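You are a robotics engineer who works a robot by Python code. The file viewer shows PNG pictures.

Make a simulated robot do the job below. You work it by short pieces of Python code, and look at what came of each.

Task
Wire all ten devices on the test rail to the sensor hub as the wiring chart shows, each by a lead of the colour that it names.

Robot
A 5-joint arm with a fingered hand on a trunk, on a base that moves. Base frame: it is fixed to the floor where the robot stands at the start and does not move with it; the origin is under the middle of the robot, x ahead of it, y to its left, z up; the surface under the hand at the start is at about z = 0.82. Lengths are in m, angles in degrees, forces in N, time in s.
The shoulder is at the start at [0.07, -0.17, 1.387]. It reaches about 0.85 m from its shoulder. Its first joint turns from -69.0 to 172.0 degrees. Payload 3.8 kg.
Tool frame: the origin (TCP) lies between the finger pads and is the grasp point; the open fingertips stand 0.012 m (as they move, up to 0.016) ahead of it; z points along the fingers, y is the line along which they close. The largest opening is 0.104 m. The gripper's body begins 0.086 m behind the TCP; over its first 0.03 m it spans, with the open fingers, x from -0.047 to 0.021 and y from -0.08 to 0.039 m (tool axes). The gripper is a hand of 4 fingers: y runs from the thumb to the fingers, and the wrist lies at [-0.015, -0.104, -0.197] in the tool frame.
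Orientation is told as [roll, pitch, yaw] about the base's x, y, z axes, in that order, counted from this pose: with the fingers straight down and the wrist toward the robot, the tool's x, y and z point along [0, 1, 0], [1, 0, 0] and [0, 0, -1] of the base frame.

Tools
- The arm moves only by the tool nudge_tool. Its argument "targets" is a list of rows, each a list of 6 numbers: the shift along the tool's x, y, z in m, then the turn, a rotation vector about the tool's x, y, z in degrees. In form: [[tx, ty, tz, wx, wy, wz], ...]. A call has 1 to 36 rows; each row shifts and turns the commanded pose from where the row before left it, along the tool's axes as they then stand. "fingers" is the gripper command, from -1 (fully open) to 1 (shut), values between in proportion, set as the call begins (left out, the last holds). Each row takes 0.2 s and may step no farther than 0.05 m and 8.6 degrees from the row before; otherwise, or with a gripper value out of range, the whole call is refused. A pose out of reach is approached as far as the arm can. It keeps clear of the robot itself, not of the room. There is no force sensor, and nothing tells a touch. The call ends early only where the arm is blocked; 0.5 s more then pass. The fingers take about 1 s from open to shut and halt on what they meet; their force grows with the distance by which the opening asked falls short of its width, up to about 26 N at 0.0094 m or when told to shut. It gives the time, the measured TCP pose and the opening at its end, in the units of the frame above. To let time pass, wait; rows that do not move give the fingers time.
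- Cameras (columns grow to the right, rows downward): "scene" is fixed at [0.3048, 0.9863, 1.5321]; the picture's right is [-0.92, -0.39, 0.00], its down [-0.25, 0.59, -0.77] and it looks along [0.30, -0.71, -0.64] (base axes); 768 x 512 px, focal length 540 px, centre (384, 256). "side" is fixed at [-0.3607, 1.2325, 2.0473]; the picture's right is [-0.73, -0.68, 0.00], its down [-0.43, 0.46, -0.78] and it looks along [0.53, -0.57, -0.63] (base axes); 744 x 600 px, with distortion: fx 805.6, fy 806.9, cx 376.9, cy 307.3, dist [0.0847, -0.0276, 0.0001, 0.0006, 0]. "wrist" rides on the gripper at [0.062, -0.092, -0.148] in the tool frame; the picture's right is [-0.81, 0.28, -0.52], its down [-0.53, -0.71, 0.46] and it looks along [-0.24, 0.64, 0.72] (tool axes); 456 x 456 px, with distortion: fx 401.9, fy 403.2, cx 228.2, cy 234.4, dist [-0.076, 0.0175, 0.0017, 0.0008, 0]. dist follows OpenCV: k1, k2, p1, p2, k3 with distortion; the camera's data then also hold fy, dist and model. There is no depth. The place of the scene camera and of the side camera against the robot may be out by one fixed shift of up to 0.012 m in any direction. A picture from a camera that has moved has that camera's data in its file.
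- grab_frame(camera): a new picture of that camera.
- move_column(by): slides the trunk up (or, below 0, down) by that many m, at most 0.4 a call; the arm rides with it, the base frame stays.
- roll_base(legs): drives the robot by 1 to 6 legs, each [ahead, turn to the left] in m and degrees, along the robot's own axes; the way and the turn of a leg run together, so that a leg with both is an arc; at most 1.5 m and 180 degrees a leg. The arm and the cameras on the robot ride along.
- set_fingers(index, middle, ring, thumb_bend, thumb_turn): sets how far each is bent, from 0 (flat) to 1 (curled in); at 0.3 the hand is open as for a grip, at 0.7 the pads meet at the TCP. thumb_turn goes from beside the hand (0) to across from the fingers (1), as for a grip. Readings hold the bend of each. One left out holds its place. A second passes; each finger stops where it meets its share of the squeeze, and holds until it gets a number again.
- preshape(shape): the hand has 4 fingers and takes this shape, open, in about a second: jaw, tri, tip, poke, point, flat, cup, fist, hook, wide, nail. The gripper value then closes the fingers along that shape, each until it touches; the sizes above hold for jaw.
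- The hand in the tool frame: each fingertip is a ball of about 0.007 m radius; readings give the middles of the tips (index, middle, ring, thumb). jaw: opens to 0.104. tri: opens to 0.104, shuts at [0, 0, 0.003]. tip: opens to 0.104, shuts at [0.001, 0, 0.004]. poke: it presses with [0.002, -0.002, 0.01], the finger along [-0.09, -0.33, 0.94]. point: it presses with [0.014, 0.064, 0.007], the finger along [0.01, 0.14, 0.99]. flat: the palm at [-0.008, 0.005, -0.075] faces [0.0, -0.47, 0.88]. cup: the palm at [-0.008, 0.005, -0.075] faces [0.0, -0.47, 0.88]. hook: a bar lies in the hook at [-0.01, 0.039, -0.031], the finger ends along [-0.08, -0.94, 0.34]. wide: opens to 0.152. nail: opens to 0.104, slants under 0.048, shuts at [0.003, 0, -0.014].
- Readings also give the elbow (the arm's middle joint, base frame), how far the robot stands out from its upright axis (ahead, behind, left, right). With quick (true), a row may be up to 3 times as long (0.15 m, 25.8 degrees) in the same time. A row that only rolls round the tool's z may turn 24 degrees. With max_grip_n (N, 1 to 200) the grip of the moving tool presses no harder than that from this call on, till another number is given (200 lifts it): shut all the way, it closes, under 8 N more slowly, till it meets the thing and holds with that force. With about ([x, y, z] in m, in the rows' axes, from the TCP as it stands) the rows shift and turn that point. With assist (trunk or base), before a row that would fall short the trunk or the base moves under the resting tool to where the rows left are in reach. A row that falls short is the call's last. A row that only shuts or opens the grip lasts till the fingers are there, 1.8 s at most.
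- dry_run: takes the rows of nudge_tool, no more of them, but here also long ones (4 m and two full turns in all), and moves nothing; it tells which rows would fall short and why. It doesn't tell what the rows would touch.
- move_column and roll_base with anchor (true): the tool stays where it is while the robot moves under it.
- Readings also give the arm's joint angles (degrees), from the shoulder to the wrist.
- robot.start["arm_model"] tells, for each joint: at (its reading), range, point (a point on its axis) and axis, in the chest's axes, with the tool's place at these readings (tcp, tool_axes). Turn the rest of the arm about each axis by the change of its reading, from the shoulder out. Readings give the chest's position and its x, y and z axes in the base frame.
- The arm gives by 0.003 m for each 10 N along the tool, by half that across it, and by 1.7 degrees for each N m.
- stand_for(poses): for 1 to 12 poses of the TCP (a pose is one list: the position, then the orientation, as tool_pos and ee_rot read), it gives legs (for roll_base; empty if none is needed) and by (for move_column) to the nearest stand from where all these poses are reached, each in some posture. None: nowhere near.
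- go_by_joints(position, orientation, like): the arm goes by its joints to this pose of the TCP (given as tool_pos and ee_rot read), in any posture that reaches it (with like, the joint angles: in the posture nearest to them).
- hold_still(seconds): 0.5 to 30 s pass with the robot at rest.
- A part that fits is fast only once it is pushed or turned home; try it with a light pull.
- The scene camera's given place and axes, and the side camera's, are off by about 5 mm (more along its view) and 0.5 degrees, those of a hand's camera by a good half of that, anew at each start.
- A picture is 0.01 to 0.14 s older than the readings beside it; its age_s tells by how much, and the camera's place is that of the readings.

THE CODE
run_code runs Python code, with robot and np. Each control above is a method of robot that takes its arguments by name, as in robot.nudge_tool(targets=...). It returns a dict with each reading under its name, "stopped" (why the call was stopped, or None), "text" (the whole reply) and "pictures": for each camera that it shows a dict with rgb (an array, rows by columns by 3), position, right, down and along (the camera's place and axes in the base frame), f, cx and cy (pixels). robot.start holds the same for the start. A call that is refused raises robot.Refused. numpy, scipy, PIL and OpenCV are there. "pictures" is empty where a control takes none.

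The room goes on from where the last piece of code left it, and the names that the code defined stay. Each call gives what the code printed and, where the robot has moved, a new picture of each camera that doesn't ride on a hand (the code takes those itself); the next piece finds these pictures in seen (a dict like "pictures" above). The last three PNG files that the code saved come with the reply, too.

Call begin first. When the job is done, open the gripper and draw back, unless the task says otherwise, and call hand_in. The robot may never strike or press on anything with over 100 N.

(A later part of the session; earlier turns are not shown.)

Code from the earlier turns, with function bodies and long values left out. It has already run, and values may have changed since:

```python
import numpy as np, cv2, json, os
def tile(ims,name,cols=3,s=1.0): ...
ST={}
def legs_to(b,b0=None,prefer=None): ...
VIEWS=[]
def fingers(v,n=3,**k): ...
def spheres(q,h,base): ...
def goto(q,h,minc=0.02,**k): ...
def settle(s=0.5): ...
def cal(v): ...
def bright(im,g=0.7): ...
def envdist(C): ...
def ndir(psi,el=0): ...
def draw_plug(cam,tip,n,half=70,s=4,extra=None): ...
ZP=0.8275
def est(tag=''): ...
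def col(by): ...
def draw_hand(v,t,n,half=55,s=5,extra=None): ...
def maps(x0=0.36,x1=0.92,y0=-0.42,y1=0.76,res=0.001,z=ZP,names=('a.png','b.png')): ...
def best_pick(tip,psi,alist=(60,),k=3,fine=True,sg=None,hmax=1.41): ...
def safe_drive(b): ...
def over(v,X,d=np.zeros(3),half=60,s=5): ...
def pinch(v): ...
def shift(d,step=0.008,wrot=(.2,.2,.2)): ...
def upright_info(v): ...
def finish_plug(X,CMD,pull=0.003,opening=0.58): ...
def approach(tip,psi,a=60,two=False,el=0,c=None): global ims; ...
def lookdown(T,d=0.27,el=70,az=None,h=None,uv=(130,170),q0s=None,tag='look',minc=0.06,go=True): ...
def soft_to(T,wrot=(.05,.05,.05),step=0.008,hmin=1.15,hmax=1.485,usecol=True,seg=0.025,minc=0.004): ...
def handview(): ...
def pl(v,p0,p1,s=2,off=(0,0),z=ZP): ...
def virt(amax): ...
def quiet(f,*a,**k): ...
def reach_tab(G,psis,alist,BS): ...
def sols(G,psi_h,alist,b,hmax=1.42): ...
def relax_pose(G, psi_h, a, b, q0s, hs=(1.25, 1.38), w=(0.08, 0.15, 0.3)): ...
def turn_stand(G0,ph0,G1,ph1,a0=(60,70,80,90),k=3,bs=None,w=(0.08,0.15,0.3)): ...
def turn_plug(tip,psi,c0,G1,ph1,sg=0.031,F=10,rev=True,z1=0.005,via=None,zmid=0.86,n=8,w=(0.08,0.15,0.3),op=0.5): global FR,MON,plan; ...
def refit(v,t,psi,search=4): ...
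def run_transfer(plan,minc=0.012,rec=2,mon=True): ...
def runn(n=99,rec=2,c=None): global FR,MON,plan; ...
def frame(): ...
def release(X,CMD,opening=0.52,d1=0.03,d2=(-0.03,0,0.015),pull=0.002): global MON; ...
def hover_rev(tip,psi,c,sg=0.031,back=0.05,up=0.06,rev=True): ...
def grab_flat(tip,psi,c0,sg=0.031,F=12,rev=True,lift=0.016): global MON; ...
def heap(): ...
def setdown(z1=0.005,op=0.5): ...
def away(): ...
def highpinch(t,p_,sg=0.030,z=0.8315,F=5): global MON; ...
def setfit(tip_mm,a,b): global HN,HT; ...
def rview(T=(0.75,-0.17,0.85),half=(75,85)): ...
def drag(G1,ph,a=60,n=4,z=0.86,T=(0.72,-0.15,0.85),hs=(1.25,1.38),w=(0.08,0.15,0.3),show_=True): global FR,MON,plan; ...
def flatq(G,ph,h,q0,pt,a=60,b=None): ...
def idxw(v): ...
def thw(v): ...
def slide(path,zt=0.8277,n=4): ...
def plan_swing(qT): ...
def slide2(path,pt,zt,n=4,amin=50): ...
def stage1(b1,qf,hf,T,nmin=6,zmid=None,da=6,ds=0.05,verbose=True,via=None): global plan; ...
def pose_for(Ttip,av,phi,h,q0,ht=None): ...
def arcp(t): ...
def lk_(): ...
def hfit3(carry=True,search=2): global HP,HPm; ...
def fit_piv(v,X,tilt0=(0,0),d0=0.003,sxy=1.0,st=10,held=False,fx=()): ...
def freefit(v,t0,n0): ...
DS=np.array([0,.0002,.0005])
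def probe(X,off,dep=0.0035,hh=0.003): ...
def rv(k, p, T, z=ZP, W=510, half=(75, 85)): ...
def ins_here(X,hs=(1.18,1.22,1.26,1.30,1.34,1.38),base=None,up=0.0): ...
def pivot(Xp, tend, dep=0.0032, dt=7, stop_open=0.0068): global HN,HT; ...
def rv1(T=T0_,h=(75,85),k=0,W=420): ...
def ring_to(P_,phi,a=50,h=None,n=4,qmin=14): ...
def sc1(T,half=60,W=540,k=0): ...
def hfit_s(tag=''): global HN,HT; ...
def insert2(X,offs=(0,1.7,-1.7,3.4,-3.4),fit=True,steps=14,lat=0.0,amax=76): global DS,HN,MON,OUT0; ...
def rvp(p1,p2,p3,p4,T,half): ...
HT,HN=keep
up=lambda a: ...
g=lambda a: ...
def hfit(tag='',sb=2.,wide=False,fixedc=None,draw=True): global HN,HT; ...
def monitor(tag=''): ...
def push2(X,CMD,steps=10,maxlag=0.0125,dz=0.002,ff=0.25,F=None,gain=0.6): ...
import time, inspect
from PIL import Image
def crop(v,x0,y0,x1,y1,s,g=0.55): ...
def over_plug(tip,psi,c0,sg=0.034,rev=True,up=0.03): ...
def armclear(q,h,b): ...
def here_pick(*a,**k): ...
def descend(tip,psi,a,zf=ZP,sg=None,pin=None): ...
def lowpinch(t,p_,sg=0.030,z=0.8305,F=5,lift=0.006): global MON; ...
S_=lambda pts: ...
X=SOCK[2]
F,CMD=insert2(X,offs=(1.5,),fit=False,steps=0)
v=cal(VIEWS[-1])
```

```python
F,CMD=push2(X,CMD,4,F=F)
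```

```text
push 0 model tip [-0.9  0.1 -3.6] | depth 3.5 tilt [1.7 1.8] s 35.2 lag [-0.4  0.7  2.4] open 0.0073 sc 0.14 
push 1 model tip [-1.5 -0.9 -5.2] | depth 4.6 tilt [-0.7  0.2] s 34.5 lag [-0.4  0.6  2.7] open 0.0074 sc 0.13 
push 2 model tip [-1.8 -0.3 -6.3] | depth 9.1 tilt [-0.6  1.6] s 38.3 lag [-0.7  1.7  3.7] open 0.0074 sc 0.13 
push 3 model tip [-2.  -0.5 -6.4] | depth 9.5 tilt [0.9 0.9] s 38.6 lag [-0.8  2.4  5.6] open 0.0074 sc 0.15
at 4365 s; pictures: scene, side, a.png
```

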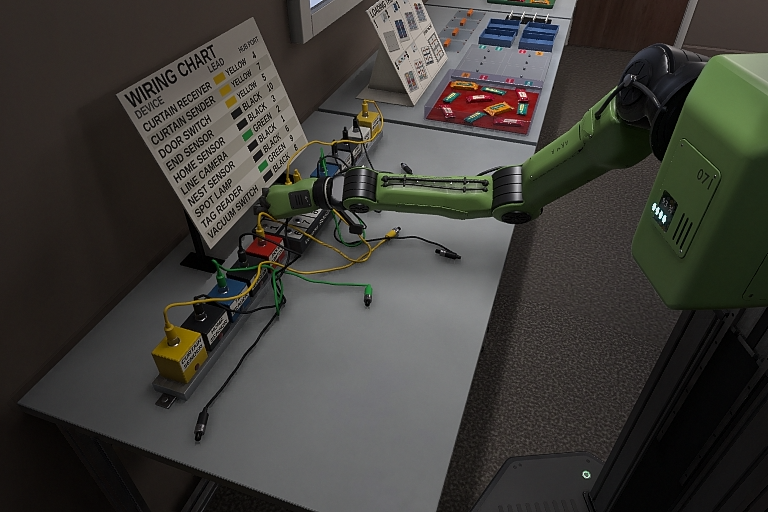

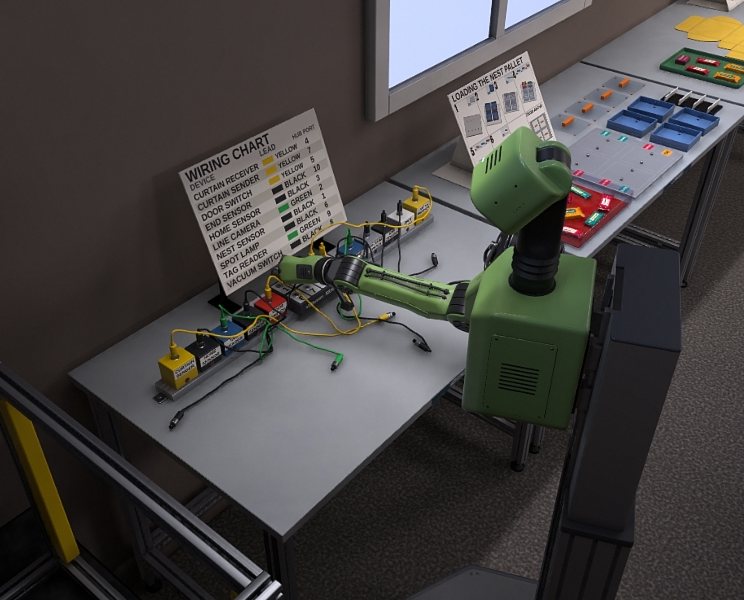

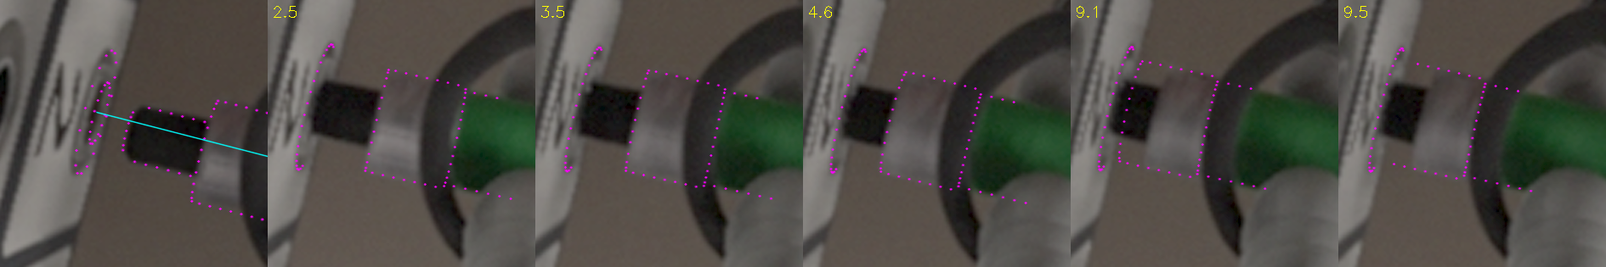

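```python
F,CMD=push2(X,CMD,5,F=F,maxlag=0.0105)
```

```text
push 0 model tip [-2.4 -1.1 -7.4] | depth 9.5 tilt [-6.   0.3] s 37.6 lag [-0.7  2.7  6.7] open 0.0074 sc 0.17 
push 1 model tip [-1.9 -0.9 -8.9] | depth 10.9 tilt [-6.3  2.2] s 37.3 lag [-1.2  3.3  7.2] open 0.0074 sc 0.16 
push 2 model tip [-0.5 -1.3 -9.2] | depth 10.1 tilt [-4.9  1.6] s 36.2 lag [-0.8  3.8  8.9] open 0.0075 sc 0.16 
push 3 model tip [  0.3  -1.8 -11.7] | depth 9.5 tilt [ 3.  -0.2] s 33.3 lag [-0.9  4.   8.3] open 0.0074 sc 0.13 
push 4 model tip [ -0.9  -2.4 -12.9] | depth 9.5 tilt [ 2.5 -1.6] s 31.8 lag [-1.   3.8  9.2] open 0.0074 sc 0.13
at 4372 s; pictures: scene, side, a.png
```

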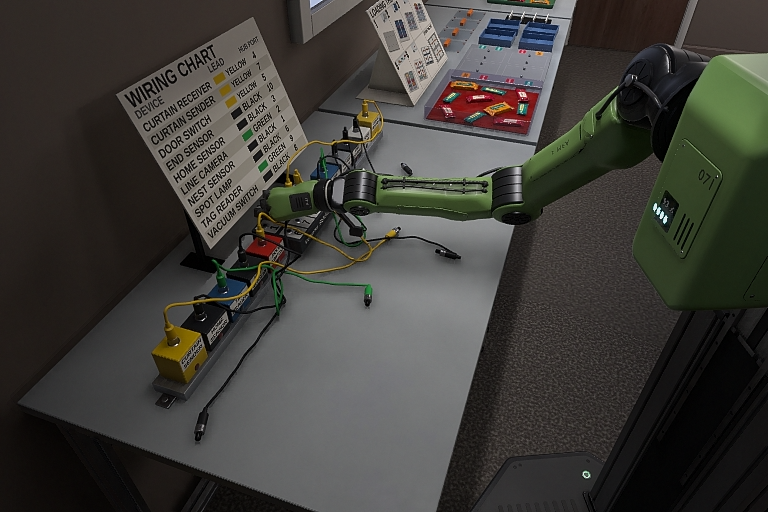

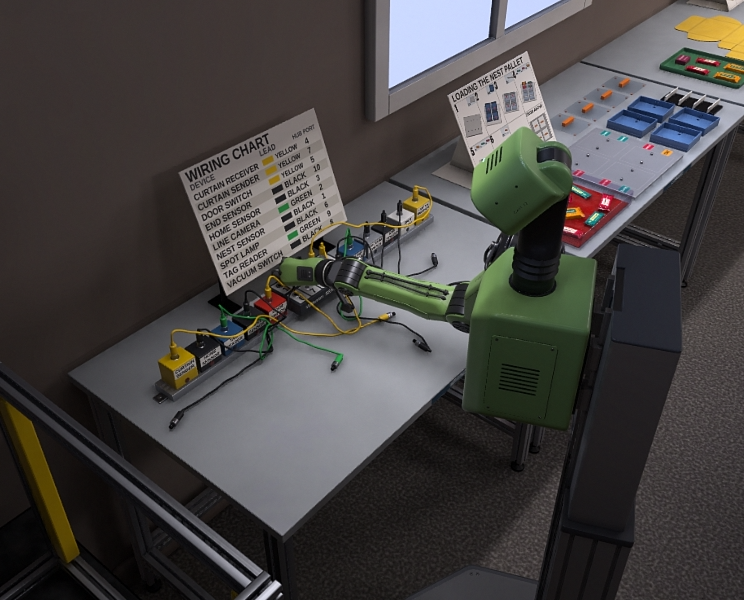

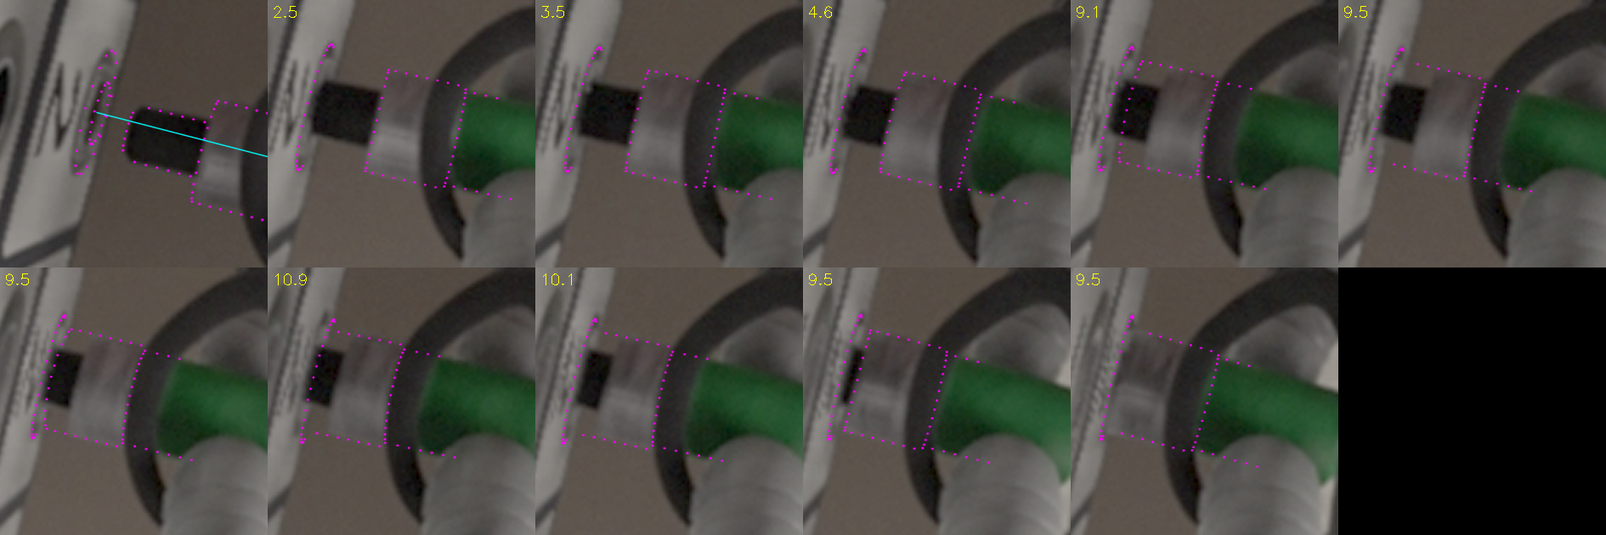

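```python
F,CMD=push2(X,CMD,1,dz=0.001,F=None,maxlag=0.011)
MON=[];F=finish_plug(X,CMD,pull=0.002,opening=0.6)
ims=[crop(cal(VIEWS[-1]),90,150,330,400,2.2,0.5)]
for d in ([-0.008,0.004,0.012],[-0.012,0.007,0.015],[-0.02,0.012,0.015]):
    shift(d,0.005);settle();v=est();ims.append(crop(v,90,150,330,400,2.2,0.5))
Image.fromarray(np.vstack([np.hstack(ims[:2]),np.hstack(ims[2:])])).save('b.png')
```

```text
push 0 model tip [ -1.2  -2.3 -13.2] | depth 9.5 tilt [ 2.2 -1.9] s 31.5 lag [-1.2  4.   9.9] open 0.0078 sc 0.13 
pull: depth 9.5 -> 9.5 lag [-0.7  0.8 -0.3]
released depth 10.8 [-0.9 -4.1] 0.0214
at 4385 s; pictures: scene, side, a.png, b.png
```

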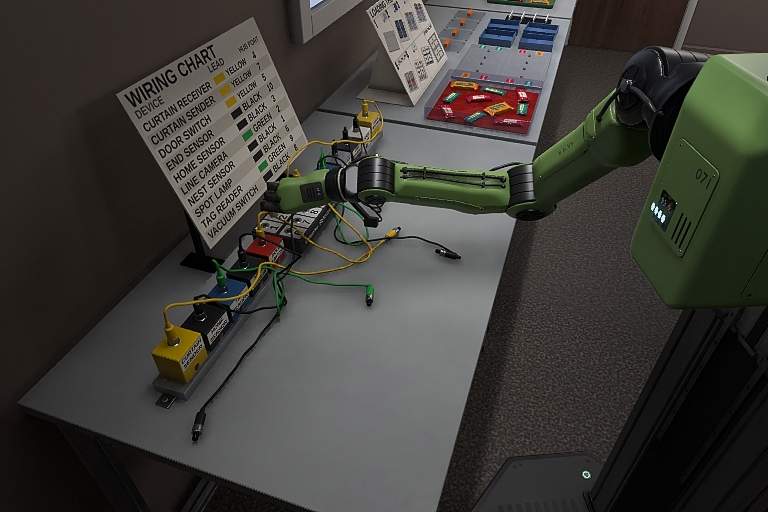

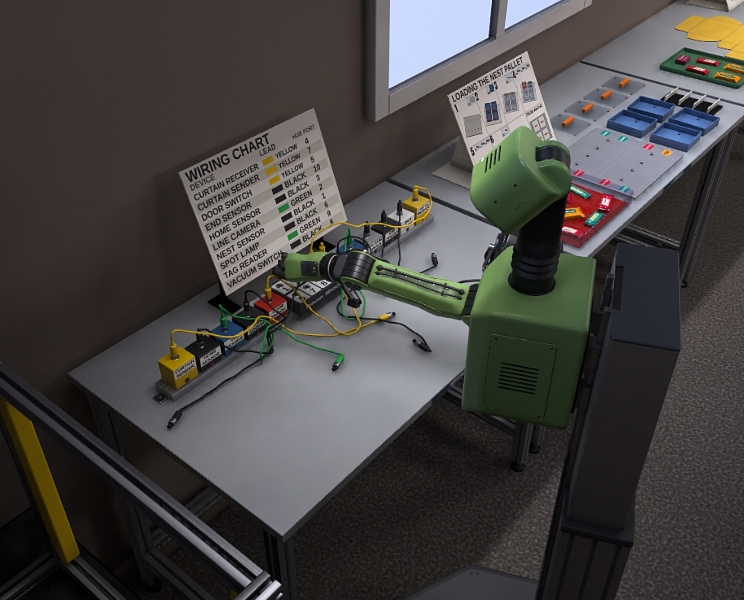

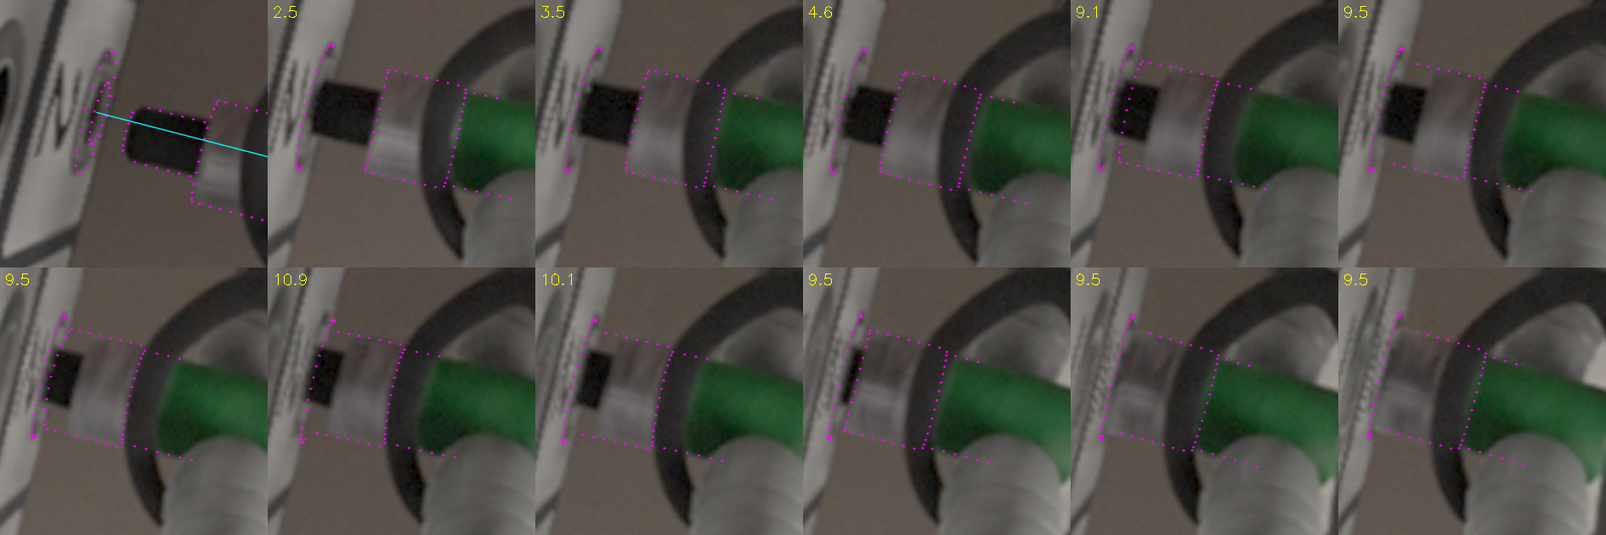

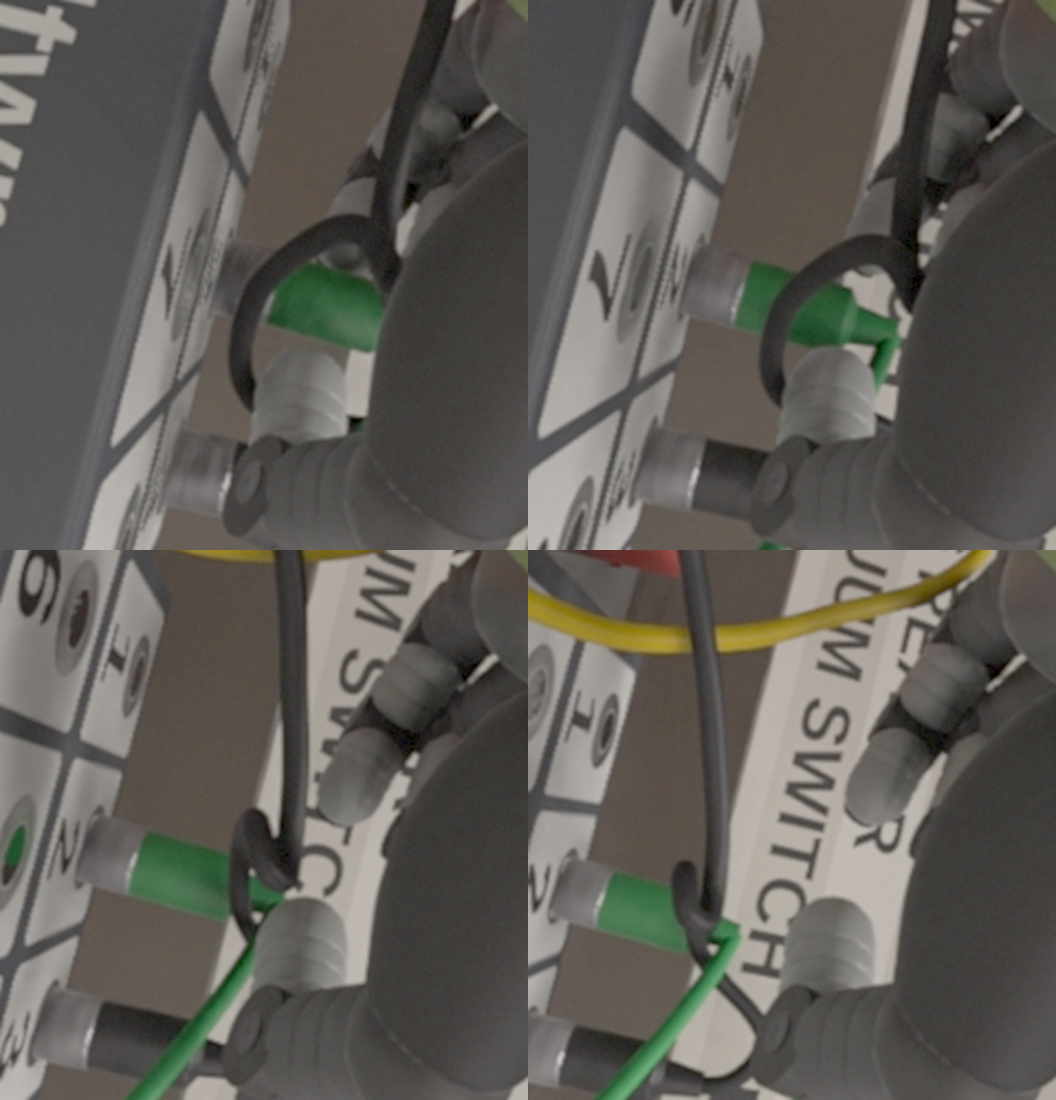

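```python
shift([-0.03,0.01,0.01],0.01);away()
ims=[]
v1=lookdown(np.array([0.75,0.42,0.85]),0.27,60,uv=(140,170))
Image.fromarray(crop(v1,0,0,456,456,2.5)).save('c.png')
goto([-50,90,110,-30,30],1.46,0.03);settle()
maps(0.45,0.95,-0.05,0.75,0.0008)
```

```text
look cost 0.20 [ 23.  12.  75. -73. -21.] 1.44
at 4403 s; pictures: scene, side, c.png, a.png, b.png
```

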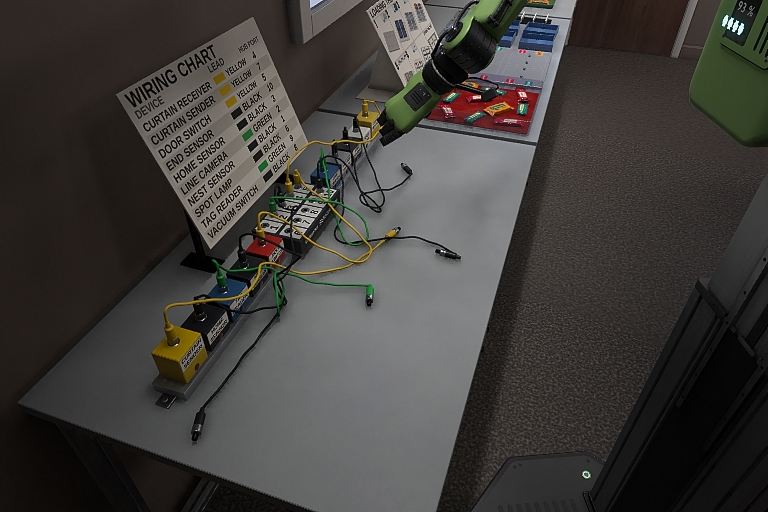

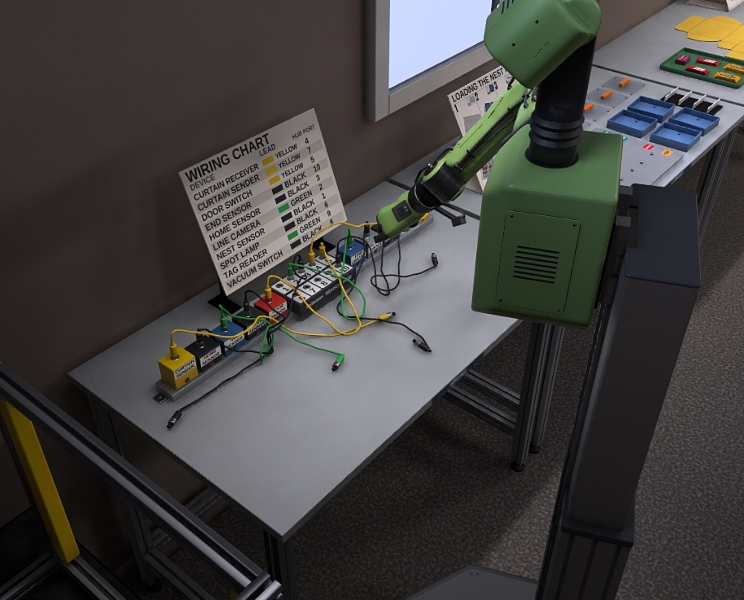

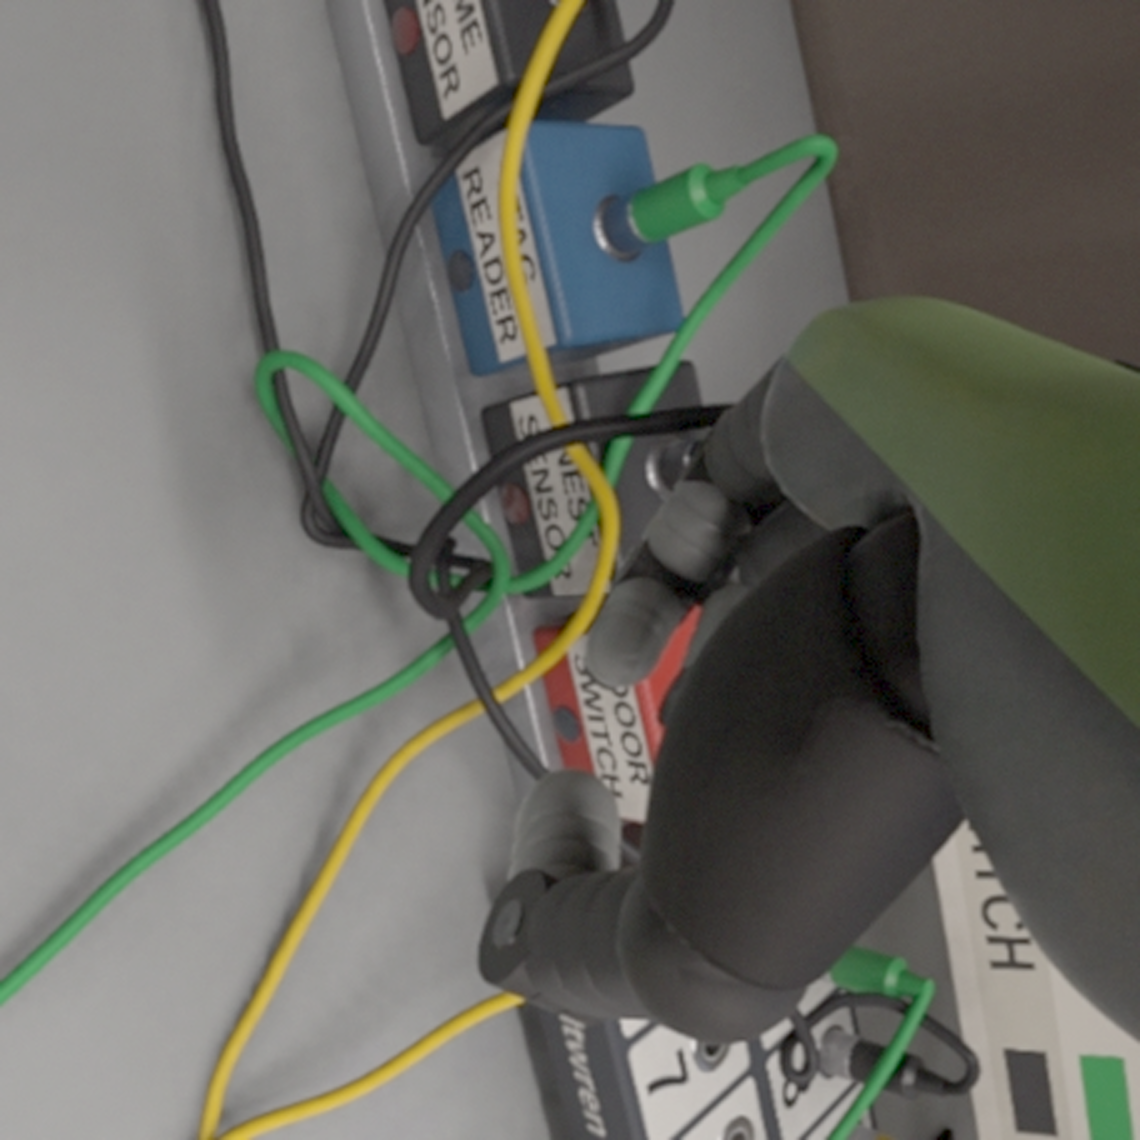

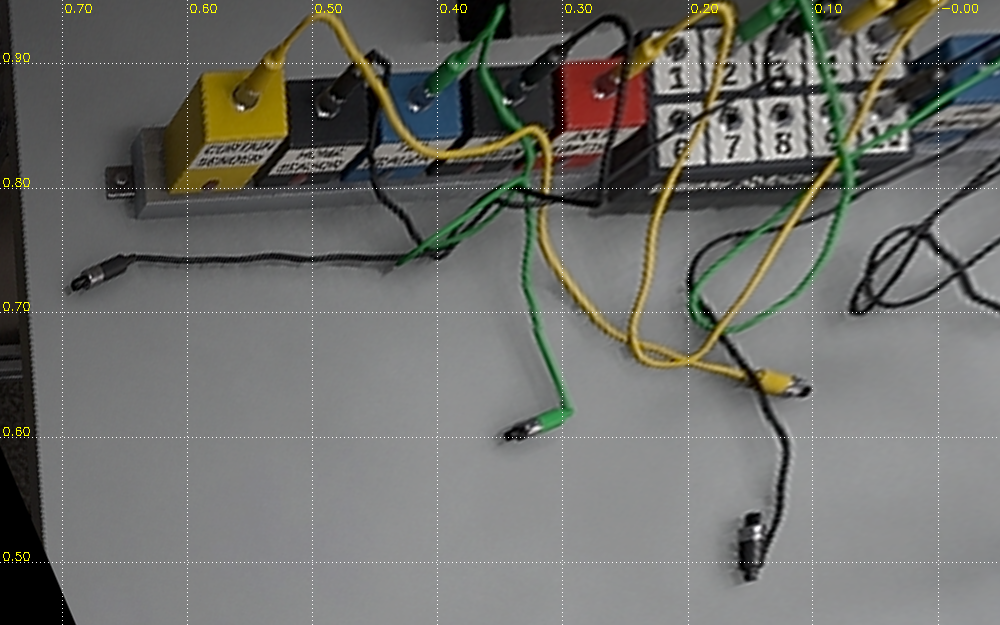

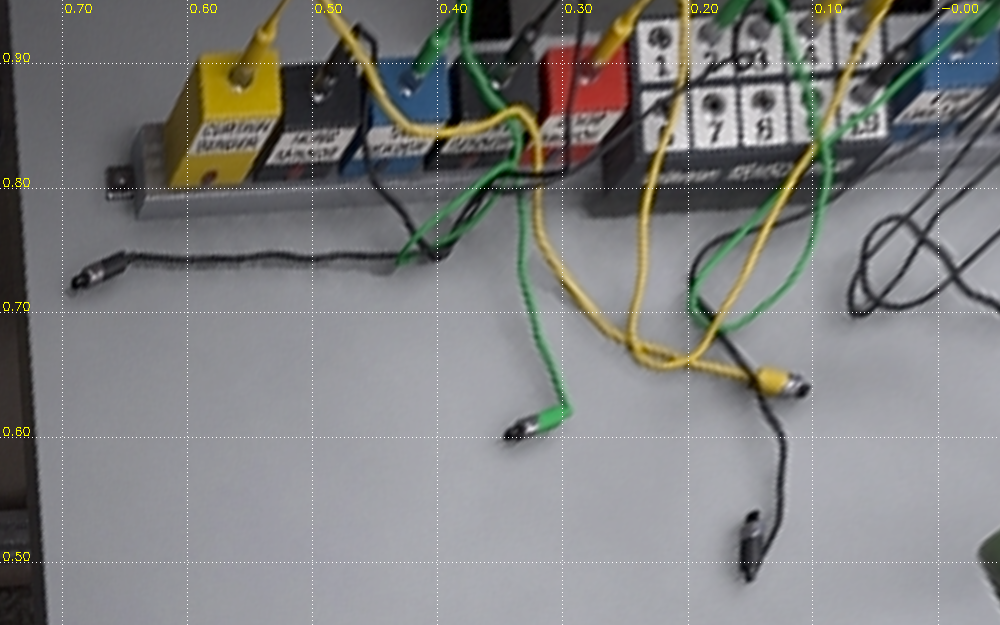

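```python
tip,psi=np.array([0.718,0.694,ZP]),115
for a in (60,66):
    cs=best_pick(tip,psi,(a,),k=2);c=cs[0];C_,rr_=spheres(c['q'],c['h'],c['base']);print(a,np.round(envdist(C_)-rr_,3));print(np.round(C_[:10],3))
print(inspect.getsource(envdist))
```

```text
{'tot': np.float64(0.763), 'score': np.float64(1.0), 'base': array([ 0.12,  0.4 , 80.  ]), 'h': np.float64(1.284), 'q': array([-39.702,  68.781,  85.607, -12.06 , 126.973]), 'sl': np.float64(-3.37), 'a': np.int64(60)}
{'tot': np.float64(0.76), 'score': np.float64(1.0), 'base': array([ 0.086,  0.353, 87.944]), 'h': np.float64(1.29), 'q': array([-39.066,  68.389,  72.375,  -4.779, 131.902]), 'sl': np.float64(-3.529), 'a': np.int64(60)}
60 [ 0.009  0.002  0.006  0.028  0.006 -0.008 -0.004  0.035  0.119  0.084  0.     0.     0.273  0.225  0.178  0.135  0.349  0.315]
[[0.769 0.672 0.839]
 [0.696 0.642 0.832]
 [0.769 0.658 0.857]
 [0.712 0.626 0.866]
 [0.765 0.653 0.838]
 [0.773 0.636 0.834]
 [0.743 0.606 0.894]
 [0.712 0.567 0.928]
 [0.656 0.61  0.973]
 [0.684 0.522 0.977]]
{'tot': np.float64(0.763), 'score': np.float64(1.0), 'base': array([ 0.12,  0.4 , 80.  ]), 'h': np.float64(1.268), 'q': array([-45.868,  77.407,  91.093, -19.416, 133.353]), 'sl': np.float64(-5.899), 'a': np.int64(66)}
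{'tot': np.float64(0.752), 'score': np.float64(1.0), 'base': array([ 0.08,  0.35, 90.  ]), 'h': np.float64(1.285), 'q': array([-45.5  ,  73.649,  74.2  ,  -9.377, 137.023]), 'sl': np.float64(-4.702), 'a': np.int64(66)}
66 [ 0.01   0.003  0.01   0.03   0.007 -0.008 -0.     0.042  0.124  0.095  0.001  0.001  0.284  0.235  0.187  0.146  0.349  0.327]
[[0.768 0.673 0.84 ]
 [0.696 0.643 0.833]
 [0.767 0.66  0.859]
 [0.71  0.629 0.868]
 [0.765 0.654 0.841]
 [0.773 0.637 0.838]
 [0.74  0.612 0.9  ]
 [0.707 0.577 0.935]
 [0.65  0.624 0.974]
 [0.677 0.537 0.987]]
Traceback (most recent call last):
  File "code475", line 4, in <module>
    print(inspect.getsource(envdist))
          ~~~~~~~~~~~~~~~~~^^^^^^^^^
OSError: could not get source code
at 4403 s; pictures: none, as the robot has not moved
```

```python
G0=tip-0.026*ndir(psi);G0[2]=0.8285
ts=turn_stand(G0,psi,np.array([0.60,0.57,0.8285]),115,a0=(85,95),k=4)
c0=ts[0][1];C_,rr_=spheres(c0['q'],c0['h'],c0['base']);print(np.round(envdist(C_)-rr_,3))
```

```text
0.71 [ 0.0859  0.353  67.9437] 95 1.36 [ 19.  28.  58. -52.  38.] -> 1.36 [-11.  30.  97. -66.  52.] er [ 3. -1.  0.] 0.0000
0.63 [ 0.0859  0.353  47.9437] 85 1.29 [ 32.  10.  61. -57.  22.] -> 1.39 [  4.   9.  82. -53.  27.] er [ 3. -1.  0.] 0.0000
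[0.012 0.004 0.03  0.036 0.019 0.007 0.026 0.075 0.107 0.138 0.001 0.001 0.195 0.182 0.169 0.161 0.361 0.278]
at 4403 s; pictures: none, as the robot has not moved
```

```python
safe_drive(c0['base']);fingers(0.55,3)
v,tip,psi=hover_rev(tip,psi,c0,sg=0.026,back=0.02,up=0.085,rev=False)
```

```text
plug [0.7243 0.6925 0.8275] 129.61848828914523 0.16044951655588646
at 4414 s; pictures: scene, side, a.png
```

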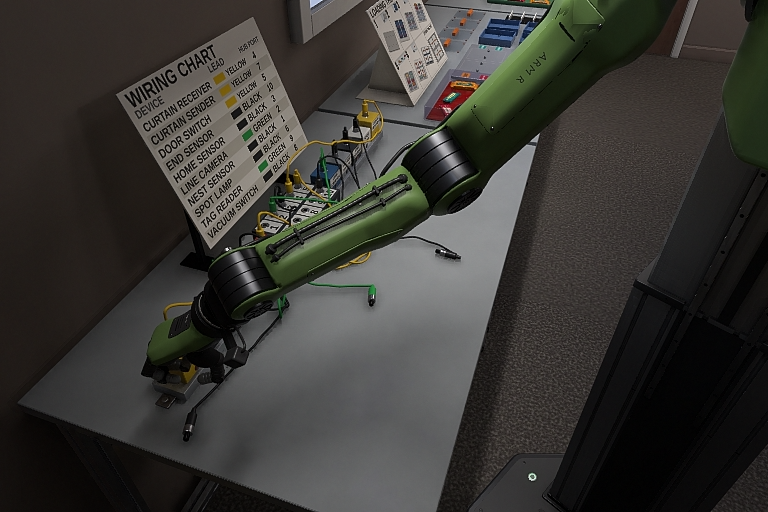

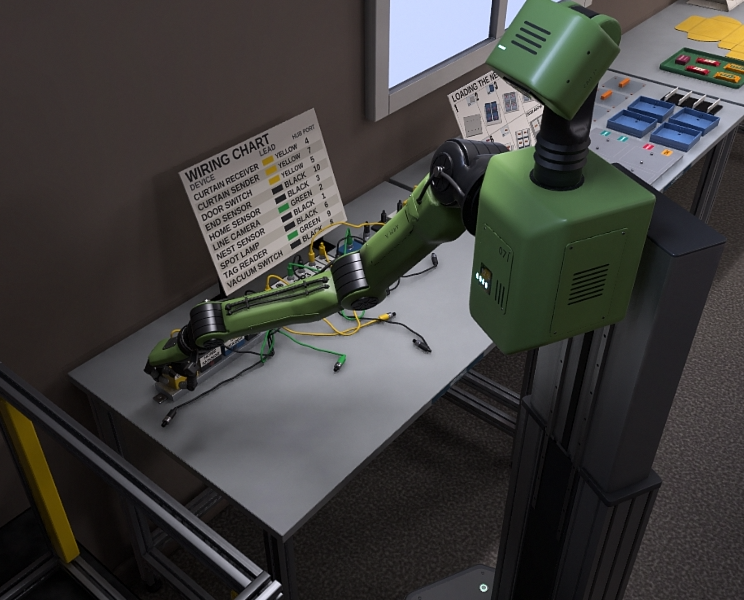

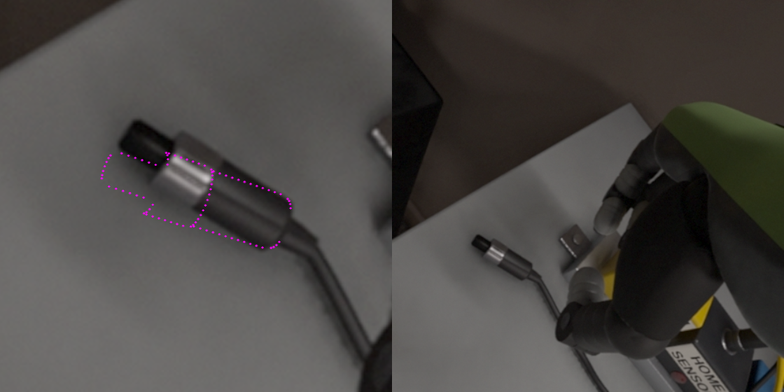

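```python
v=est();t_,p_=pl(v,(82,238),(146,279),392/456);print(t_,p_)
tip,psi,s_=refit(v,t_,p_,4);print(tip,psi,s_)
tile([draw_plug(v,tip,ndir(psi),80,3.5),cv2.resize(bright(v['rgb']),(560,560))],'a.png',2,0.8)
for sg,a,dp in ((0.022,95,0),(0.022,105,0),(0.018,100,0),(0.018,100,15)):
    G=tip-sg*ndir(psi);G[2]=0.8285;s_=relax_pose(G,psi+dp,a,ST['base'],[c0['q']],hs=(c0['h'],),w=(1,0.03,0.3));C_,rr_=spheres(s_['q'],s_['h'],ST['base']);print(sg,a,dp,np.round(s_['q']),np.round(s_['er']),np.round(envdist(C_)-rr_,3)[:12],np.round(C_[5],3))
```

```text
[0.7335 0.6971 0.8275] 114.62709351276239
[0.7329 0.6975 0.8275] 115.0659273315662 0.236303887066291
0.022 95 0 [ 22.  28.  56. -53.  36.] [-0.  1. -0.] [0.012 0.004 0.03  0.036 0.019 0.01  0.019 0.065 0.105 0.129 0.001 0.001] [0.778 0.661 0.858]
0.022 105 0 [ 21.  30.  64. -62.  35.] [ 0. -7.  0.] [0.012 0.004 0.03  0.036 0.019 0.011 0.021 0.067 0.102 0.131 0.001 0.001] [0.777 0.662 0.859]
0.018 100 0 [ 22.  29.  60. -57.  36.] [ 0. -3.  0.] [0.012 0.004 0.03  0.036 0.019 0.014 0.023 0.068 0.104 0.131 0.001 0.001] [0.776 0.665 0.858]
0.018 100 15 [ 22.  27.  55. -48.  19.] [-0.  4. -0.] [0.012 0.004 0.03  0.036 0.02  0.027 0.029 0.069 0.093 0.131 0.001 0.001] [0.776 0.678 0.862]
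at 4414 s; pictures: a.png
```

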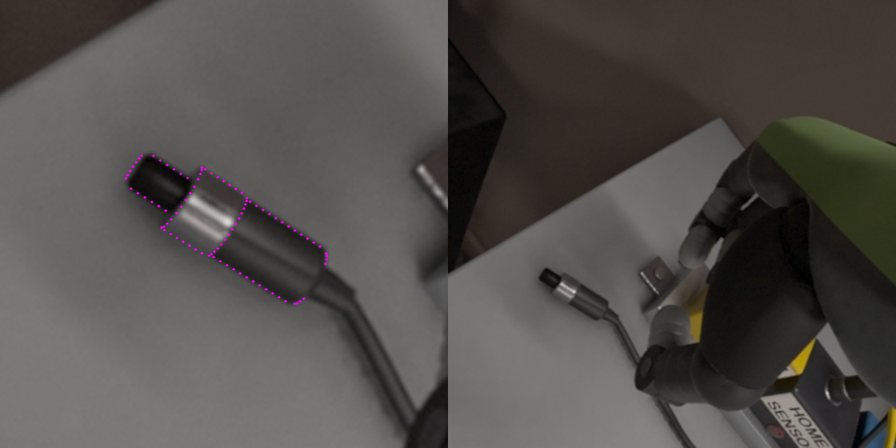

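```python
c0=dict(c0,a=97)
a_=over_plug(tip,psi,c0,0.019,rev=False,up=0.04)
v=est();t2,p2,s_=refit(v,tip,psi,4);print(t2,p2,s_)
if s_>0.17 and np.linalg.norm(t2-tip)<0.008: tip=t2
v=lowpinch(tip,psi,sg=0.019,z=0.8295,lift=0.012)
```

```text
start [ 22.  28.  58. -54.  36.] 1.338 [-0.  -0.8  0. ]
[0.7331 0.6984 0.8275] 114.79651436104817 0.17832627410050275
tips z [np.float64(0.8294), np.float64(0.8306)] err [-0.5 -0.  -2.5]
open 0.0089
open 0.0088
at 4424 s; pictures: scene, side, b.png
```

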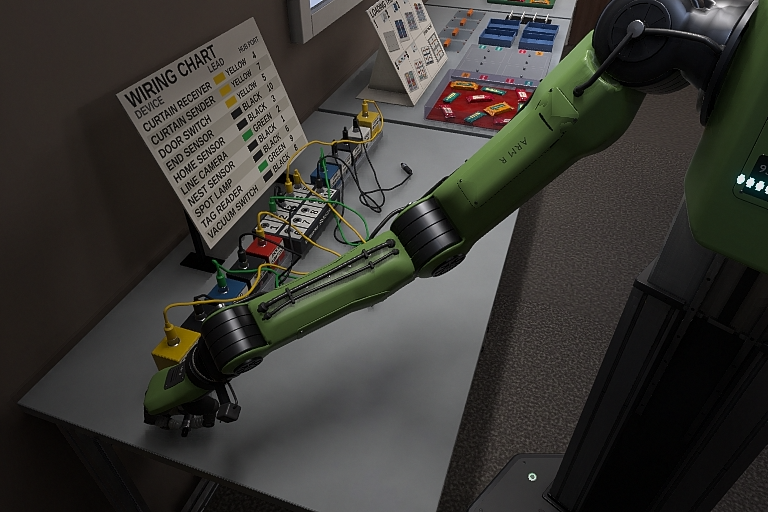

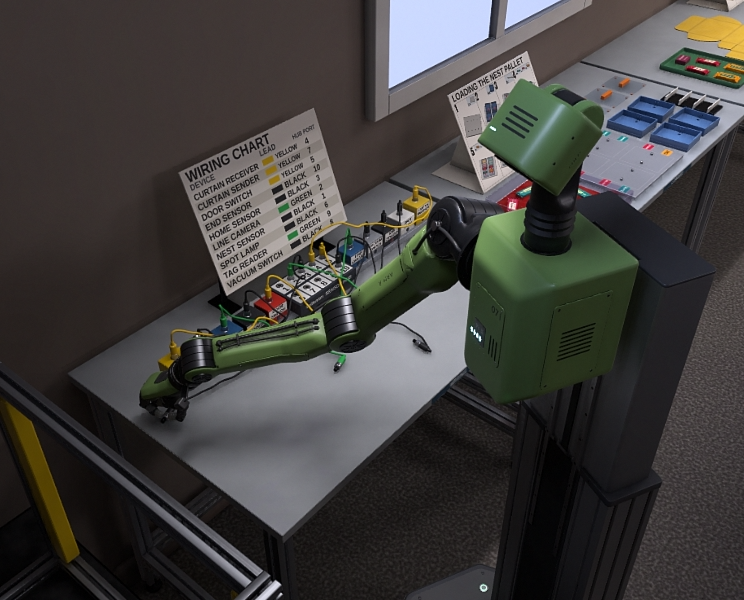

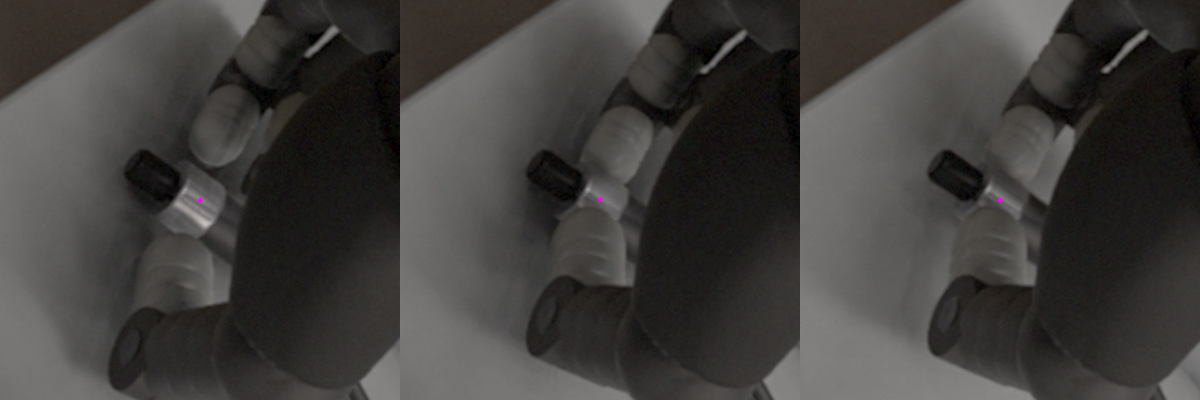

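```python
fingers(1.0,2,max_grip_n=10)
G=pinch(est());v=soft_to([G[0]-0.04,G[1],G[2]+0.005],wrot=(.1,.1,.1),usecol=False,minc=0.002)
v=drag([0.585,0.60],115,a=95,n=4,z=0.848,hs=(1.36,),show_=False)
setdown()
v=est();t_=np.array([0.585,0.60,ZP])+0.019*ndir(115)
Image.fromarray(crop(v,0,0,456,456,2)).save('a.png')
```

```text
[ -7.  29. 108. -80.  51.] 1.298 [ 2. -0.  0.] 0.0
open 0.0077 [0.583 0.601 0.848]
at 4442 s; pictures: scene, side, a.png
```

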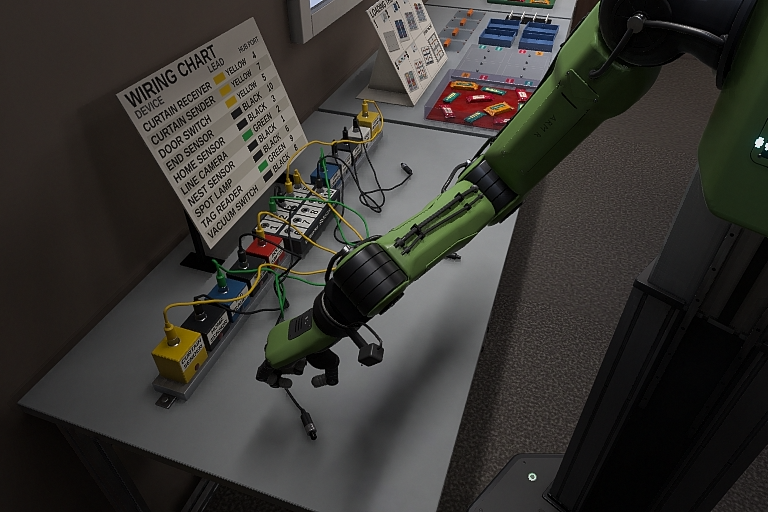

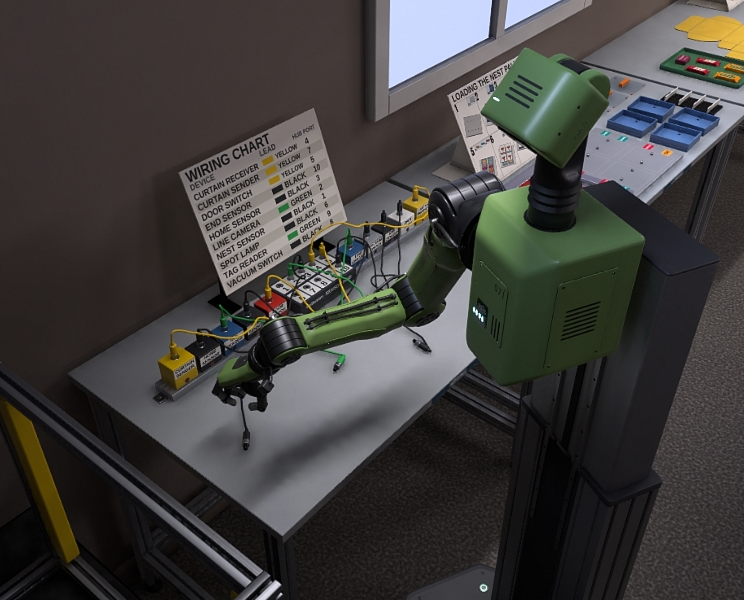

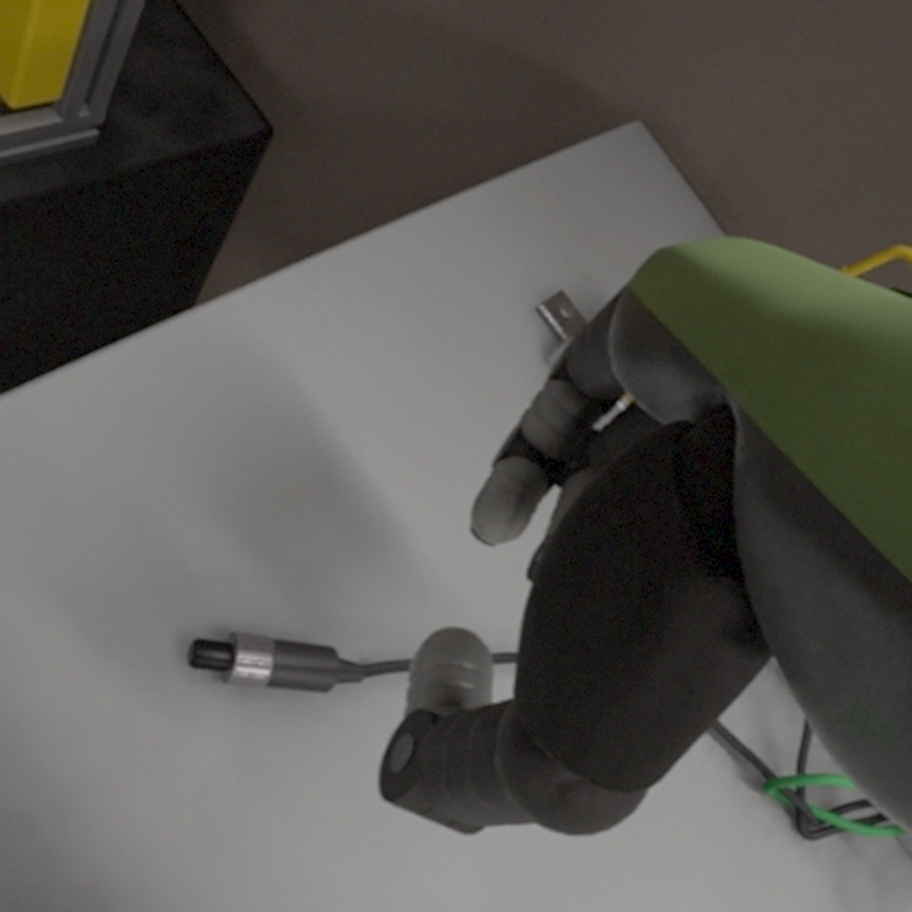

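```python
tip,psi=pl(v,(190,654),(362,671),2);print(tip,psi)
cs=best_pick(tip,psi,(60,),k=4)
c=cs[0];print(armclear(c['q'],c['h'],c['base']),legs_to(c['base']))
col(0.04)
tip,psi,el=approach(tip,psi,60,c=c)
```

```text
[0.5624 0.6219 0.8275] 139.62423074952673
{'tot': np.float64(0.96), 'score': np.float64(1.0), 'base': array([ 0.085,  0.351, 77.957]), 'h': np.float64(1.285), 'q': array([-45.307,  69.157,  96.155,  -2.117, 109.312]), 'sl': np.float64(-6.213), 'a': np.int64(60)}
{'tot': np.float64(0.952), 'score': np.float64(1.0), 'base': array([ 0.08,  0.35, 80.  ]), 'h': np.float64(1.301), 'q': array([-44.816,  66.116,  92.166,   0.348, 107.714]), 'sl': np.float64(-5.25), 'a': np.int64(60)}
{'tot': np.float64(0.935), 'score': np.float64(1.0), 'base': array([ 0.066,  0.305, 77.957]), 'h': np.float64(1.238), 'q': array([-44.464,  80.146,  97.885,  -4.063, 120.331]), 'sl': np.float64(-15.259), 'a': np.int64(60)}
{'tot': np.float64(0.929), 'score': np.float64(0.994), 'base': array([ 0.103,  0.398, 77.957]), 'h': np.float64(1.33), 'q': array([-46.115,  59.374,  92.323,   2.063,  99.501]), 'sl': np.float64(-4.188), 'a': np.int64(60)}
0.10689097546900521 [[0, 10.0]]
plug [0.5632 0.6225 0.8275] 138.18076934242038 0.2672578752478445
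at 4450 s; pictures: scene, side, a.png
```

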